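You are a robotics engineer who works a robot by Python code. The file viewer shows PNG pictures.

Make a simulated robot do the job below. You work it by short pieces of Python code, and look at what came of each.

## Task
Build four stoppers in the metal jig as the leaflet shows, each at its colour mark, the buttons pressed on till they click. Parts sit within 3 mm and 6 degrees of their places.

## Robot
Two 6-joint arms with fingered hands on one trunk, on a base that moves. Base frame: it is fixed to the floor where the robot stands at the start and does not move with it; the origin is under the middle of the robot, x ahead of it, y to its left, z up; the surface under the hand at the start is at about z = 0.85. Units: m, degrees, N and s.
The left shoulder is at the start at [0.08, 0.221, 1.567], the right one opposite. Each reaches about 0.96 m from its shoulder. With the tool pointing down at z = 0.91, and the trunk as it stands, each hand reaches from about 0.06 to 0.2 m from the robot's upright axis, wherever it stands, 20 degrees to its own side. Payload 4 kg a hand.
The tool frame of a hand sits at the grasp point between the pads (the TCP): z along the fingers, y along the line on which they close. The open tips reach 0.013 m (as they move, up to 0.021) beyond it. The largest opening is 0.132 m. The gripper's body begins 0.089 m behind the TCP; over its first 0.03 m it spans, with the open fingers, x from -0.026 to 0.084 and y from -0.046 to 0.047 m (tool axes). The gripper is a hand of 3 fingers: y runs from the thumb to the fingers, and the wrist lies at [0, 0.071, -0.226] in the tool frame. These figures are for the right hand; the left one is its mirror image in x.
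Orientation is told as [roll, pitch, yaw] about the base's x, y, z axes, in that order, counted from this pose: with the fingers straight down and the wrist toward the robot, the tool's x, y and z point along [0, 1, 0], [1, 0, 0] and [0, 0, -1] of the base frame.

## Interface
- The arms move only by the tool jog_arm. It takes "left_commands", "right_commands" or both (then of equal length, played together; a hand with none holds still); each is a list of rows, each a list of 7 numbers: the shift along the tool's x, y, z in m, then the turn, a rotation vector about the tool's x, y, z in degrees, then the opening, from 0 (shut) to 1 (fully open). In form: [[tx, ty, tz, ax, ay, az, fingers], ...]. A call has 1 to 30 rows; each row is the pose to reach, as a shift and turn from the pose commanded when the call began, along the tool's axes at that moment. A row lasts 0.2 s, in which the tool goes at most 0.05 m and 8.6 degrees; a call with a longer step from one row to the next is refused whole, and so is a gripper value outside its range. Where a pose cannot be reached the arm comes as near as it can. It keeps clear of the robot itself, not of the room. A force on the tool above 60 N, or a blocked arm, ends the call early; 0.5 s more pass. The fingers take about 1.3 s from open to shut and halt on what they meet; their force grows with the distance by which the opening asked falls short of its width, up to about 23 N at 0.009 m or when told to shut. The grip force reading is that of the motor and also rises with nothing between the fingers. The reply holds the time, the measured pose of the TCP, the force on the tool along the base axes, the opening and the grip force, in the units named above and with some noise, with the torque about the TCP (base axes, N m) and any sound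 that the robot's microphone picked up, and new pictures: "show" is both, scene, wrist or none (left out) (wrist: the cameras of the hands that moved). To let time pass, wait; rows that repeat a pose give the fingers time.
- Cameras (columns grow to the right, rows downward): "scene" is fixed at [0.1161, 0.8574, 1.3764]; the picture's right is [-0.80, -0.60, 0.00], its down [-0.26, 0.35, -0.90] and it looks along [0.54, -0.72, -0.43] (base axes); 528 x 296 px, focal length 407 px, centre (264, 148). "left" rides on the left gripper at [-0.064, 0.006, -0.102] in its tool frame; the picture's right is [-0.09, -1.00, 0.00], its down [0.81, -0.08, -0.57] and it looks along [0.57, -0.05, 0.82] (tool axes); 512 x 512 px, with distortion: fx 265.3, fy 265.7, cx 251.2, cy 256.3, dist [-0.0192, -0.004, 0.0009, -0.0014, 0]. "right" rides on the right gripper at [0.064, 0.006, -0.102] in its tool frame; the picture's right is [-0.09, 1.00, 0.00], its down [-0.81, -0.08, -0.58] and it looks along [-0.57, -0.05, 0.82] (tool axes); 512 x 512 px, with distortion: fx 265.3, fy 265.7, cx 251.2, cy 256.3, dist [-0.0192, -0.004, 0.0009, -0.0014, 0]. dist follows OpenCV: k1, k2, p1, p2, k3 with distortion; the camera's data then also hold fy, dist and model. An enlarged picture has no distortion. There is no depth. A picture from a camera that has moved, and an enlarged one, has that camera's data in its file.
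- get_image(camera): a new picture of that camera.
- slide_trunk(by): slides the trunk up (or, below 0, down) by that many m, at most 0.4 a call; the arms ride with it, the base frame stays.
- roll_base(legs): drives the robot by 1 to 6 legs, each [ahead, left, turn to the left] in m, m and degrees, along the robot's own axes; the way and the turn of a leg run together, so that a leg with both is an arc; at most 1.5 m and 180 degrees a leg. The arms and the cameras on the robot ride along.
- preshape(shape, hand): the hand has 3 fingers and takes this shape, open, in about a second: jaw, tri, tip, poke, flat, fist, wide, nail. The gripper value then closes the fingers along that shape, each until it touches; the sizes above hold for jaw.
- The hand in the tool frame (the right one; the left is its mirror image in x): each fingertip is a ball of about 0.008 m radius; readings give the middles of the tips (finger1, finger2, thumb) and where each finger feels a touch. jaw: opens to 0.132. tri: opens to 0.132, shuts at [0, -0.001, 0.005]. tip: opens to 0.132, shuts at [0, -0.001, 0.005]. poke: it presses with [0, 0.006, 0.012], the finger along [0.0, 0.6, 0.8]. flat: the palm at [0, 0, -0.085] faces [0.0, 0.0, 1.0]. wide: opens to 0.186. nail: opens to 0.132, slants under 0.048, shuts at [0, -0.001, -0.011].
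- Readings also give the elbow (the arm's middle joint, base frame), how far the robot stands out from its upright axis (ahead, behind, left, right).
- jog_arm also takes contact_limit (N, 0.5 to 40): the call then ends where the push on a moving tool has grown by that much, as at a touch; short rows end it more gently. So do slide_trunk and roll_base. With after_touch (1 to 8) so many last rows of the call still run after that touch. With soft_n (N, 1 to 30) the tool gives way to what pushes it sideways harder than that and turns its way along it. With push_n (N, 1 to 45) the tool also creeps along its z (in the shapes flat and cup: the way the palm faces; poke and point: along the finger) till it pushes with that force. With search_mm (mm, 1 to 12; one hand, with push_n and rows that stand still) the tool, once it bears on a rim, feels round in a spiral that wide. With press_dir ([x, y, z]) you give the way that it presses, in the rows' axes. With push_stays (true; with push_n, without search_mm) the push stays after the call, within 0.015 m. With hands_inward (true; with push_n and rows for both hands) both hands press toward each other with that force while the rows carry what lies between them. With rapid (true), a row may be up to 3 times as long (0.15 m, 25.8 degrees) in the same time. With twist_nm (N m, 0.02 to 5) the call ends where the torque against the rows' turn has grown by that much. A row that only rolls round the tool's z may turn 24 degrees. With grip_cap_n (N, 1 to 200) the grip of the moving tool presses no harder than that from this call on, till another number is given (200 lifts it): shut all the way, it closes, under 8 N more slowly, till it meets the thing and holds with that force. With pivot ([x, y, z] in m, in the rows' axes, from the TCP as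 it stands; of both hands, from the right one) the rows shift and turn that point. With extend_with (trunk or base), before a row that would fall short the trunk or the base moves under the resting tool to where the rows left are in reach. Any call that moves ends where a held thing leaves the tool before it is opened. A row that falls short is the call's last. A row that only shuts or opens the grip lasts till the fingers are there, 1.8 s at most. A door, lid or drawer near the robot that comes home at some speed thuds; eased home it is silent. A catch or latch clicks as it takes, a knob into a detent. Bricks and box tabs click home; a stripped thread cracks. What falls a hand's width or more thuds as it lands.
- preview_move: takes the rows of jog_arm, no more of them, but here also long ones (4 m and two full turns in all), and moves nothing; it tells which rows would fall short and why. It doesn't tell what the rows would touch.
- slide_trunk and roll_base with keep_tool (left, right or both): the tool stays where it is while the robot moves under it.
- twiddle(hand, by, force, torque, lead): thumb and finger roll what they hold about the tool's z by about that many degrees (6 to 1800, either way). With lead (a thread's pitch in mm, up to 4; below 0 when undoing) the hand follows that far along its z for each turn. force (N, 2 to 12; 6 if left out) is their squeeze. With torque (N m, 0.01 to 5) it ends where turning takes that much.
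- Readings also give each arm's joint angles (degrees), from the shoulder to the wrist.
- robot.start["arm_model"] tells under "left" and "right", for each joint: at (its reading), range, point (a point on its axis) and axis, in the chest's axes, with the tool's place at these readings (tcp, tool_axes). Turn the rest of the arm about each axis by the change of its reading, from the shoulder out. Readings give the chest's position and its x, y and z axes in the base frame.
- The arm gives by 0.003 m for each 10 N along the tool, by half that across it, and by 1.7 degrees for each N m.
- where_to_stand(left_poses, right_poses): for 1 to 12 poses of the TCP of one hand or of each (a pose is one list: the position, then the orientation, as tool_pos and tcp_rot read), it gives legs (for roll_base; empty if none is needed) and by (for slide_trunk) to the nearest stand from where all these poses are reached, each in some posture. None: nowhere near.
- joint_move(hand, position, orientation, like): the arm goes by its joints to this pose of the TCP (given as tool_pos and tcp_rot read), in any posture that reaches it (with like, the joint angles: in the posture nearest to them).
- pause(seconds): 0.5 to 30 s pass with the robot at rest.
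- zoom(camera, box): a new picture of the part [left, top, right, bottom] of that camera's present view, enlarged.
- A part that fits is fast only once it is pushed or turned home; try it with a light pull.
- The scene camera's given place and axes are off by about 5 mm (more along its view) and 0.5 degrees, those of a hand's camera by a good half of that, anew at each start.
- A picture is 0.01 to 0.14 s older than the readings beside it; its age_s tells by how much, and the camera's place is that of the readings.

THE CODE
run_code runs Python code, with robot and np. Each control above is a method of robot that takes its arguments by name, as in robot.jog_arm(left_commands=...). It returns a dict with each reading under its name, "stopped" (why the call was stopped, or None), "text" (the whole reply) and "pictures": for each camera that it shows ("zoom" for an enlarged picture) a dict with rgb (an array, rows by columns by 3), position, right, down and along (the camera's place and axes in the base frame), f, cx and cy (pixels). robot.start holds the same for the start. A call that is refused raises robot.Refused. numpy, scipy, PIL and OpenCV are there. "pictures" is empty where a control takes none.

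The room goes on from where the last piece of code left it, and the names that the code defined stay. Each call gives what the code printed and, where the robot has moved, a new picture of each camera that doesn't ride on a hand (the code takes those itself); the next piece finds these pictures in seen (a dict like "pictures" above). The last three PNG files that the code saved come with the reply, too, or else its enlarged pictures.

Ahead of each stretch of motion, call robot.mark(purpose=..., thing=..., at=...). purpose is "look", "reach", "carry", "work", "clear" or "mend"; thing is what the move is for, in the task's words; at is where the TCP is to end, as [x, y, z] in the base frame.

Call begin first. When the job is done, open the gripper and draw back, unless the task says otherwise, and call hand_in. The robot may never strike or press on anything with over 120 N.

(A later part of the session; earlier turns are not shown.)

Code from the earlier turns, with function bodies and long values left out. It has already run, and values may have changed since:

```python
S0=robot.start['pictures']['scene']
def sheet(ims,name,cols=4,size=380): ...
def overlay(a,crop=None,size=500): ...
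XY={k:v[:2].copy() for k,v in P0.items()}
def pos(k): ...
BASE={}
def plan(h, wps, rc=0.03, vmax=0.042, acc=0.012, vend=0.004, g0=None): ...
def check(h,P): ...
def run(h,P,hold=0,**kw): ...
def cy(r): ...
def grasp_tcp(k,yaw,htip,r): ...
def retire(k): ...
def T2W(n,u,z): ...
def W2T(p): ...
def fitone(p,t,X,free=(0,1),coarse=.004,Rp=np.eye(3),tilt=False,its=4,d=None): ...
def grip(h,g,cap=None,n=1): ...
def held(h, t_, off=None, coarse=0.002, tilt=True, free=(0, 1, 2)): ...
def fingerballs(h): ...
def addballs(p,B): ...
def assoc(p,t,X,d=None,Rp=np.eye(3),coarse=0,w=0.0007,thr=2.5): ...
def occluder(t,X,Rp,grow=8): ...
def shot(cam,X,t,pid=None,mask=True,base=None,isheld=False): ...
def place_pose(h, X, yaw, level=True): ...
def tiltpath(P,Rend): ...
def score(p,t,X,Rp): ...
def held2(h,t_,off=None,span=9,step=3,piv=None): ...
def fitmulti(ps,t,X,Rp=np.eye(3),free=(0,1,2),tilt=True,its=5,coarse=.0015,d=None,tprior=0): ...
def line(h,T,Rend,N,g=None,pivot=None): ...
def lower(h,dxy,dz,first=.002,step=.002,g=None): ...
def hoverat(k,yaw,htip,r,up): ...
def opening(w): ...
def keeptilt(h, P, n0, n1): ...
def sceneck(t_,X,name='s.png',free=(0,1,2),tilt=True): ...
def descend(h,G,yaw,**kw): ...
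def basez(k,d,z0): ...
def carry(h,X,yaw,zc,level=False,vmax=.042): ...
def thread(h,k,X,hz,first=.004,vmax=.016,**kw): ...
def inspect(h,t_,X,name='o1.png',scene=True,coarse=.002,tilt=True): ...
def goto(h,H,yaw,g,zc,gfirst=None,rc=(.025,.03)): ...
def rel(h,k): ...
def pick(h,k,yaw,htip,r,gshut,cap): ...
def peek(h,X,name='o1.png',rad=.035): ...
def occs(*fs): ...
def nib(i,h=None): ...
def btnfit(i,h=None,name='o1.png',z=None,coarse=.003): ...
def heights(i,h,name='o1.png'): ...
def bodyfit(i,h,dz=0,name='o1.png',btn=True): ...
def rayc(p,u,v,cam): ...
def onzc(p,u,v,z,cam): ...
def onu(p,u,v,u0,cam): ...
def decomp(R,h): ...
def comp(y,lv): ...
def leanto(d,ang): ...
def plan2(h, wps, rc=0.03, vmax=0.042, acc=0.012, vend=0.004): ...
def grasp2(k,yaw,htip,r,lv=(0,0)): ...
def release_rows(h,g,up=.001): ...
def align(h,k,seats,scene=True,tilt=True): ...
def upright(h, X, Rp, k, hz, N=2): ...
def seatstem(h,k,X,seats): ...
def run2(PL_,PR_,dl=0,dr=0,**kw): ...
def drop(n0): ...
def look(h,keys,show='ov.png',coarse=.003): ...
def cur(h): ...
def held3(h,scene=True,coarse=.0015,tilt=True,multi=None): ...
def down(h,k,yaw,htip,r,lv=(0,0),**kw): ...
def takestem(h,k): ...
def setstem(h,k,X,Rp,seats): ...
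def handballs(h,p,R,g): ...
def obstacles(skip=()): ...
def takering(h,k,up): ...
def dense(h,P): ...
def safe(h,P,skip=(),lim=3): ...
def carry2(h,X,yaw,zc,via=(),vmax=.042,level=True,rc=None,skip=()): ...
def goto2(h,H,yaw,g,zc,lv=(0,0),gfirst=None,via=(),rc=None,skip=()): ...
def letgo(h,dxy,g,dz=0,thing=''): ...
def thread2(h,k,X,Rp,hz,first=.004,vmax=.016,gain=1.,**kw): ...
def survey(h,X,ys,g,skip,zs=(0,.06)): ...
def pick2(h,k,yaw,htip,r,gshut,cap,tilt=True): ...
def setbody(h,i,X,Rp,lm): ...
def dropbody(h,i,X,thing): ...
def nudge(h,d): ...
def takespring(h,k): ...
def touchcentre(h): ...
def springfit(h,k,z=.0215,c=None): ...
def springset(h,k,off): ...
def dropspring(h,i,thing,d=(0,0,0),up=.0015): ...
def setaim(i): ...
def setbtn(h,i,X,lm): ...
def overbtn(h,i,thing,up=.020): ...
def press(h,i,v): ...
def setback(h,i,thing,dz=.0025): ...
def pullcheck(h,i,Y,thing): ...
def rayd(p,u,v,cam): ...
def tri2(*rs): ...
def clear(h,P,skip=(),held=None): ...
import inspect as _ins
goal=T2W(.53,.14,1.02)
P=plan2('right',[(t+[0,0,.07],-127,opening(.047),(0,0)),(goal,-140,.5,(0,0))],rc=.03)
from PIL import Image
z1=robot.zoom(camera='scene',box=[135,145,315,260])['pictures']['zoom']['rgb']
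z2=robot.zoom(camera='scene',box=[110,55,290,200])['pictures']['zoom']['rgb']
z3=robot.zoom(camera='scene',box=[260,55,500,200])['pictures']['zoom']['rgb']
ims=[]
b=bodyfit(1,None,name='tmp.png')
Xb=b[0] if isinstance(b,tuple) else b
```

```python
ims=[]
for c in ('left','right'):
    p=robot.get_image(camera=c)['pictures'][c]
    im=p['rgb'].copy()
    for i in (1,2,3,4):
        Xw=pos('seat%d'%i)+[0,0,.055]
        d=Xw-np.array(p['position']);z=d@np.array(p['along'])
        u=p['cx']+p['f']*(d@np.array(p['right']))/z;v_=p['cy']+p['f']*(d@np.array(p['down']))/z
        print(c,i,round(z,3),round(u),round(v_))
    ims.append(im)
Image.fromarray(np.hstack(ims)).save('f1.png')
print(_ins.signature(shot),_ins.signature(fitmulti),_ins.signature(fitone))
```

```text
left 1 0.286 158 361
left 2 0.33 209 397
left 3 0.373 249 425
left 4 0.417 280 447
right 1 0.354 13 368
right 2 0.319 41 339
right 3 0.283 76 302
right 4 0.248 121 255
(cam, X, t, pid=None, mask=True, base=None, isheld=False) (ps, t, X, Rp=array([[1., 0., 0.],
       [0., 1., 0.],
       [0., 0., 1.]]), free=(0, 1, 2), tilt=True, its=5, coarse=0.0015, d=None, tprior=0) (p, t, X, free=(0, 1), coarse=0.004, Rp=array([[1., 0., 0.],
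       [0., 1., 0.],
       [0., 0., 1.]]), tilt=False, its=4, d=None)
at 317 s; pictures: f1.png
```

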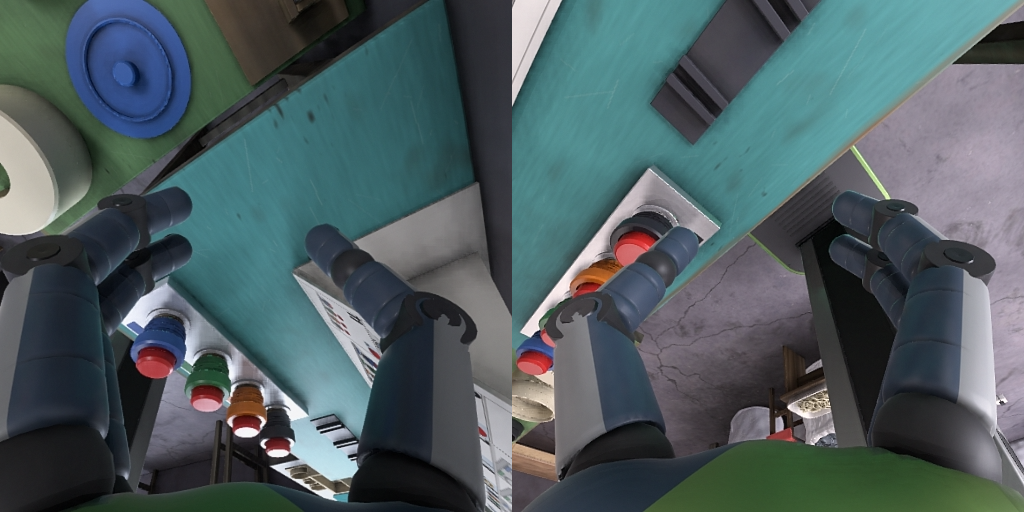

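```python
def relfit(i,cams):
    A=[];bb=[];ov=[]
    s=pos('seat%d'%i)
    for c in cams:
        Xb=np.r_[XY['body%d'%i][:2],s[2]+.0086];Xk=np.r_[Xb[:2],s[2]+.0417]
        out=[]
        for tp,X0 in (('body',Xb),('btn',Xk)):
            p=shot(c,X0,tp,pid=None if c!='scene' else 'scene0',mask=False,base=None if c!='scene' else S0) if False else None
        return
import dis,io,contextlib
buf=io.StringIO()
with contextlib.redirect_stdout(buf): dis.dis(btnfit)
ls=[l for l in buf.getvalue().splitlines() if l.strip()]
import re
print(' | '.join(re.sub(r'\s+',' ',l).strip().replace('LOAD_','').replace('CONST','C').replace('FAST','F').replace('GLOBAL','G') for l in ls)[:7000])
```

```text
10 RESUME 0 | 11 G 1 (pos + NULL) | C 1 ('body%d') | F 0 (i) | BINARY_OP 6 (%) | CALL 1 | C 2 (0) | C 2 (0) | F 3 (z) | COPY 1 | TO_BOOL | POP_JUMP_IF_TRUE 2 (to L1) | POP_TOP | C 3 (0.044) | L1: C 4 (0.0086) | BINARY_OP 10 (-) | BUILD_LIST 3 | BINARY_OP 0 (+) | STORE_F 5 (X) | G 3 (occluder + NULL) | C 5 ('body') | G 1 (pos + NULL) | C 1 ('body%d') | F 0 (i) | BINARY_OP 6 (%) | CALL 1 | G 4 (np) | ATTR 7 (eye + NULL|self) | C 6 (3) | CALL 1 | C 7 (10) | CALL 4 | STORE_F 6 (oc) | BUILD_LIST 0 | STORE_F 7 (ps) | 12 F 1 (h) | TO_BOOL | POP_JUMP_IF_FALSE 95 (to L4) | 13 G 9 (cur + NULL) | F 1 (h) | CALL 1 | POP_TOP | G 10 (LASTPID) | ATTR 13 (get + NULL|self) | F 1 (h) | C 8 ((0, 0)) | CALL 2 | C 9 (1) | BINARY_SUBSCR | G 14 (ST) | C 10 ('time_s') | BINARY_SUBSCR | COMPARE_OP 88 (bool(==)) | POP_JUMP_IF_FALSE 12 (to L2) | G 10 (LASTPID) | F 1 (h) | BINARY_SUBSCR | C 2 (0) | BINARY_SUBSCR | JUMP_FORWARD 1 (to L3) | L2: C 0 (None) | L3: STORE_F 8 (pid) | 14 F 7 (ps) | ATTR 17 (append + NULL|self) | G 19 (shot + NULL) | F_F 21 (h, X) | C 11 ('btn') | F 8 (pid) | G 20 (BASE) | F 1 (h) | BINARY_SUBSCR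 | C 12 (('base',)) | CALL_KW 5 | CALL 1 | POP_TOP | 15 L4: G 19 (shot + NULL) | C 13 ('scene') | F 5 (X) | C 11 ('btn') | C 14 ('scene0') | G 22 (S0) | C 12 (('base',)) | CALL_KW 5 | STORE_F 9 (p) | 16 C 15 (('left', 'right')) | GET_ITER | L5: FOR_ITER 76 (to L7) | STORE_F 10 (hh) | 17 G 4 (np) | ATTR 24 (linalg) | ATTR 27 (norm + NULL|self) | G 9 (cur + NULL) | F 10 (hh) | CALL 1 | C 2 (0) | BINARY_SUBSCR | F 5 (X) | BINARY_OP 10 (-) | CALL 1 | C 16 (0.2) | COMPARE_OP 18 (bool(<)) | POP_JUMP_IF_TRUE 2 (to L6) | JUMP_BACKWARD 55 (to L5) | L6: G 29 (addballs + NULL) | F 9 (p) | G 31 (fingerballs + NULL) | F 10 (hh) | CALL 1 | CALL 2 | POP_TOP | JUMP_BACKWARD 78 (to L5) | 16 L7: END_FOR | POP_TOP | 18 F 7 (ps) | ATTR 17 (append + NULL|self) | F 9 (p) | CALL 1 | POP_TOP | 19 F 7 (ps) | GET_ITER | L8: FOR_ITER 7 (to L9) | STORE_F_F 150 (p, oc) | F 9 (p) | C 17 ('occ') | STORE_SUBSCR | JUMP_BACKWARD 9 (to L8) | L9: END_FOR | POP_TOP | 20 G 33 (fitmulti + NULL) | F 7 (ps) | C 11 ('btn') | F_F 84 (X, coarse) | F 1 (h) | TO_BOOL | POP_JUMP_IF_FALSE 2 (to L10) | C 18 ((0, 1, 2)) | JUMP_FORWARD 1 (to L11) | L10: C 19 ((2,)) | L11: G 35 (bool + NULL) | F 1 (h) | CALL 1 | C 20 (('coarse', 'free', 'tilt')) | CALL_KW 6 | UNPACK_SEQUENCE 4 | STORE_F_STORE_F 188 (Y, Rp) | STORE_F_STORE_F 222 (A, med) | 21 G 37 (print + NULL) | C 21 ('button') | F 0 (i) | C 22 ('from seat mm') | F 11 (Y) | G 1 (pos + NULL) | C 23 ('seat%d') | F 0 (i) | BINARY_OP 6 (%) | CALL 1 | BINARY_OP 10 (-) | C 24 (1000) | BINARY_OP 5 (*) | ATTR 39 (round + NULL|self) | C 25 (2) | CALL 1 | C 26 ('tilt') | G 4 (np) | ATTR 41 (degrees + NULL|self) | F 12 (Rp) | C 0 (None) | C 25 (2) | BUILD_SLICE 2 | C 25 (2) | BUILD_TUPLE 2 | BINARY_SUBSCR | CALL 1 | ATTR 39 (round + NULL|self) | C 9 (1) | CALL 1 | C 27 ('med') | G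 39 (round + NULL) | F 14 (med) | C 6 (3) | CALL 2 | F 13 (A) | GET_ITER | F_AND_CLEAR 15 (a) | SWAP 2 | L12: BUILD_LIST 0 | SWAP 2 | GET_ITER | L13: FOR_ITER 17 (to L14) | STORE_F 15 (a) | G 43 (len + NULL) | F 15 (a) | C 28 ('S') | BINARY_SUBSCR | CALL 1 | LIST_APPEND 2 | JUMP_BACKWARD 19 (to L13) | L14: END_FOR | POP_TOP | L15: SWAP 2 | STORE_F 15 (a) | CALL 9 | POP_TOP | 22 G 45 (sheet + NULL) | F 13 (A) | GET_ITER | F_AND_CLEAR 15 (a) | SWAP 2 | L16: BUILD_LIST 0 | SWAP 2 | GET_ITER | L17: FOR_ITER 21 (to L18) | STORE_F_F 255 (a, a) | C 29 ('p') | BINARY_SUBSCR | C 30 ('cam') | BINARY_SUBSCR | G 47 (overlay + NULL) | F 15 (a) | CALL 1 | BUILD_TUPLE 2 | LIST_APPEND 2 | JUMP_BACKWARD 23 (to L17) | L18: END_FOR | POP_TOP | L19: SWAP 2 | STORE_F 15 (a) | F 2 (name) | G 43 (len + NULL) | F 13 (A) | CALL 1 | C 31 (500) | CALL 4 | POP_TOP | F 11 (Y) | RETURN_VALUE | -- L20: SWAP 2 | POP_TOP | 21 SWAP 2 | STORE_F 15 (a) | RERAISE 0 | -- L21: SWAP 2 | POP_TOP | 22 SWAP 2 | STORE_F 15 (a) | RERAISE 0 | ExceptionTable: | L12 to L15 -> L20 [12] | L16 to L19 -> L21 [4]
at 317 s; pictures: none, as the robot has not moved
```

```python
def relfit(i,cams,name):
    M=[];bb=[];ov=[]
    s=pos('seat%d'%i)
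    for c in cams:
        Xb=np.r_[XY['body%d'%i][:2],s[2]+.0086]
        def sh(X,tp):
            if c=='scene': return shot('scene',X,tp,'scene0',base=S0)
            cur(c); return shot(c,X,tp,None,base=BASE[c])
        p=sh(Xb,'body');p['occ']=occluder('btn',Xb+[0,0,.0331],np.eye(3),10)
        Yb,_,A,mb=fitmulti([p],'body',Xb,coarse=.004,free=(0,1),tilt=False)
        p['occ']=occluder('btn',Yb+[0,0,.0331],np.eye(3),10)
        Yb,_,A,mb=fitmulti([p],'body',Yb,coarse=.0015,free=(0,1),tilt=False)
        ov.append((c,overlay(A[0])))
        Xk=Yb+[0,0,.0331]
        p=sh(Xk,'btn');p['occ']=occluder('body',Yb,np.eye(3),10)
        Yk,_,A,mk=fitmulti([p],'btn',Xk,coarse=.002,free=(0,1),tilt=False)
        ov.append((c,overlay(A[0])))
        C=np.array([0.1161,0.8574,1.3764]) if c=='scene' else np.array(robot.get_image(camera=c)['pictures'][c]['position'])
        d=Yk+[0,0,.02]-C
        off=(Yk-Yb)[:2]*1e3
        print(i,c,'off',off.round(2),'slope',(-d[:2]/d[2]).round(2),'med',round(mb,3),round(mk,3))
        M+= [[1,0,-d[0]/d[2]],[0,1,-d[1]/d[2]]];bb+=list(off)
    x,res,_,_=np.linalg.lstsq(np.array(M),np.array(bb),rcond=None)
    print('stopper',i,'button vs body xy',x[:2].round(2),'height',round(41.7+x[2],2),'res',(np.array(M)@x-bb).round(2))
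    sheet(ov,name,2,400)
relfit(1,['scene','left','right'],'f1.png')
relfit(2,['scene','left'],'f2.png')
```

```text
1 scene off [ 0.69 -0.45] slope [ 1.21 -0.96] med 0.071 0.099
1 left off [ 0.49 -0.23] slope [-1.56 -0.7 ] med 0.047 0.086
1 right off [ 0.6  -1.01] slope [0.39 2.26] med 0.071 0.113
stopper 1 button vs body xy [ 0.59 -0.55] height 41.6 res [-0.22  0.01  0.27 -0.24 -0.05  0.24]
2 scene off [-0.12 -0.69] slope [ 1.17 -1.16] med 0.076 0.137
2 left off [-0.3  -0.63] slope [-1.68 -1.23] med 0.051 0.083
stopper 2 button vs body xy [-0.2  -0.58] height 41.76 res [-0.    0.03  0.   -0.03]
at 317 s; pictures: f1.png, f2.png
```

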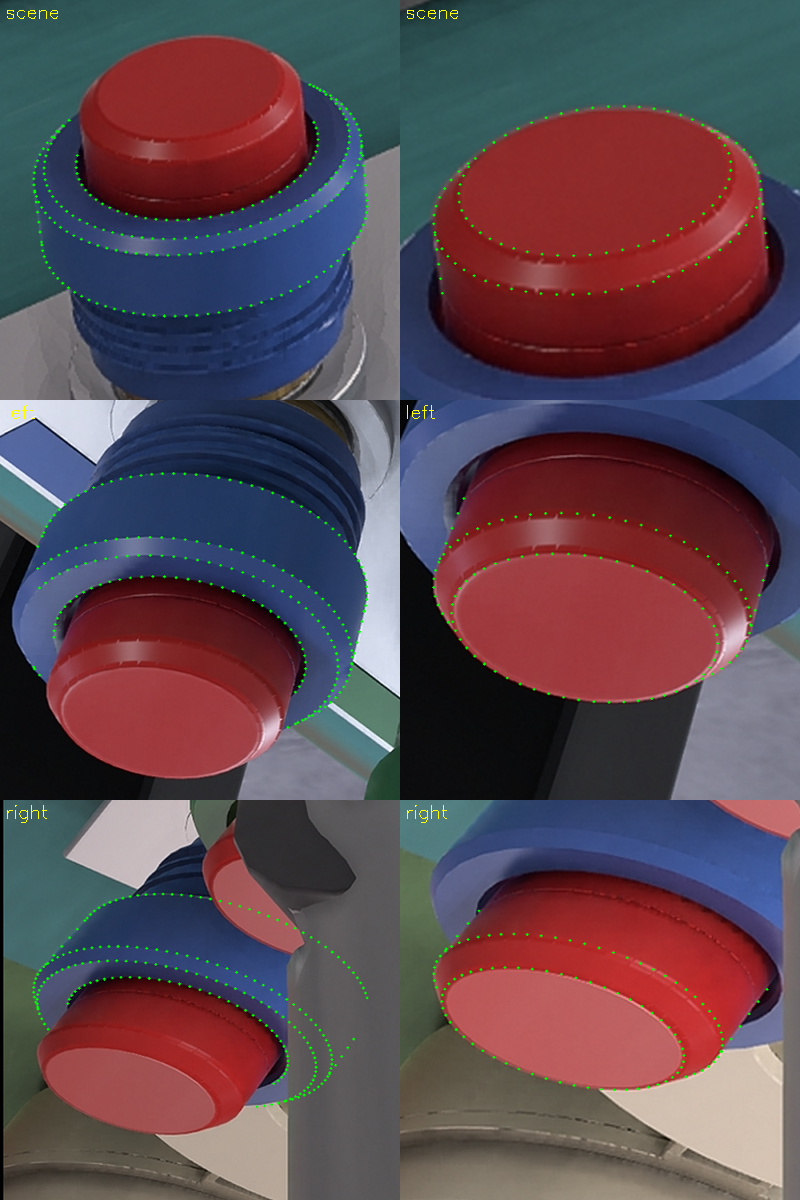

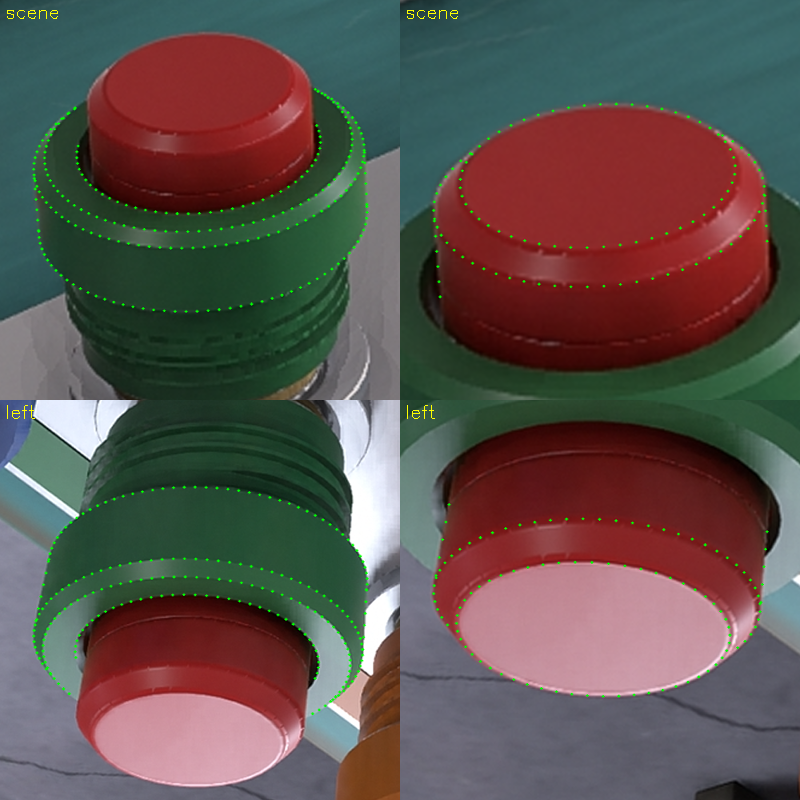

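Request:
hand_in()

```text
Handed in.
```

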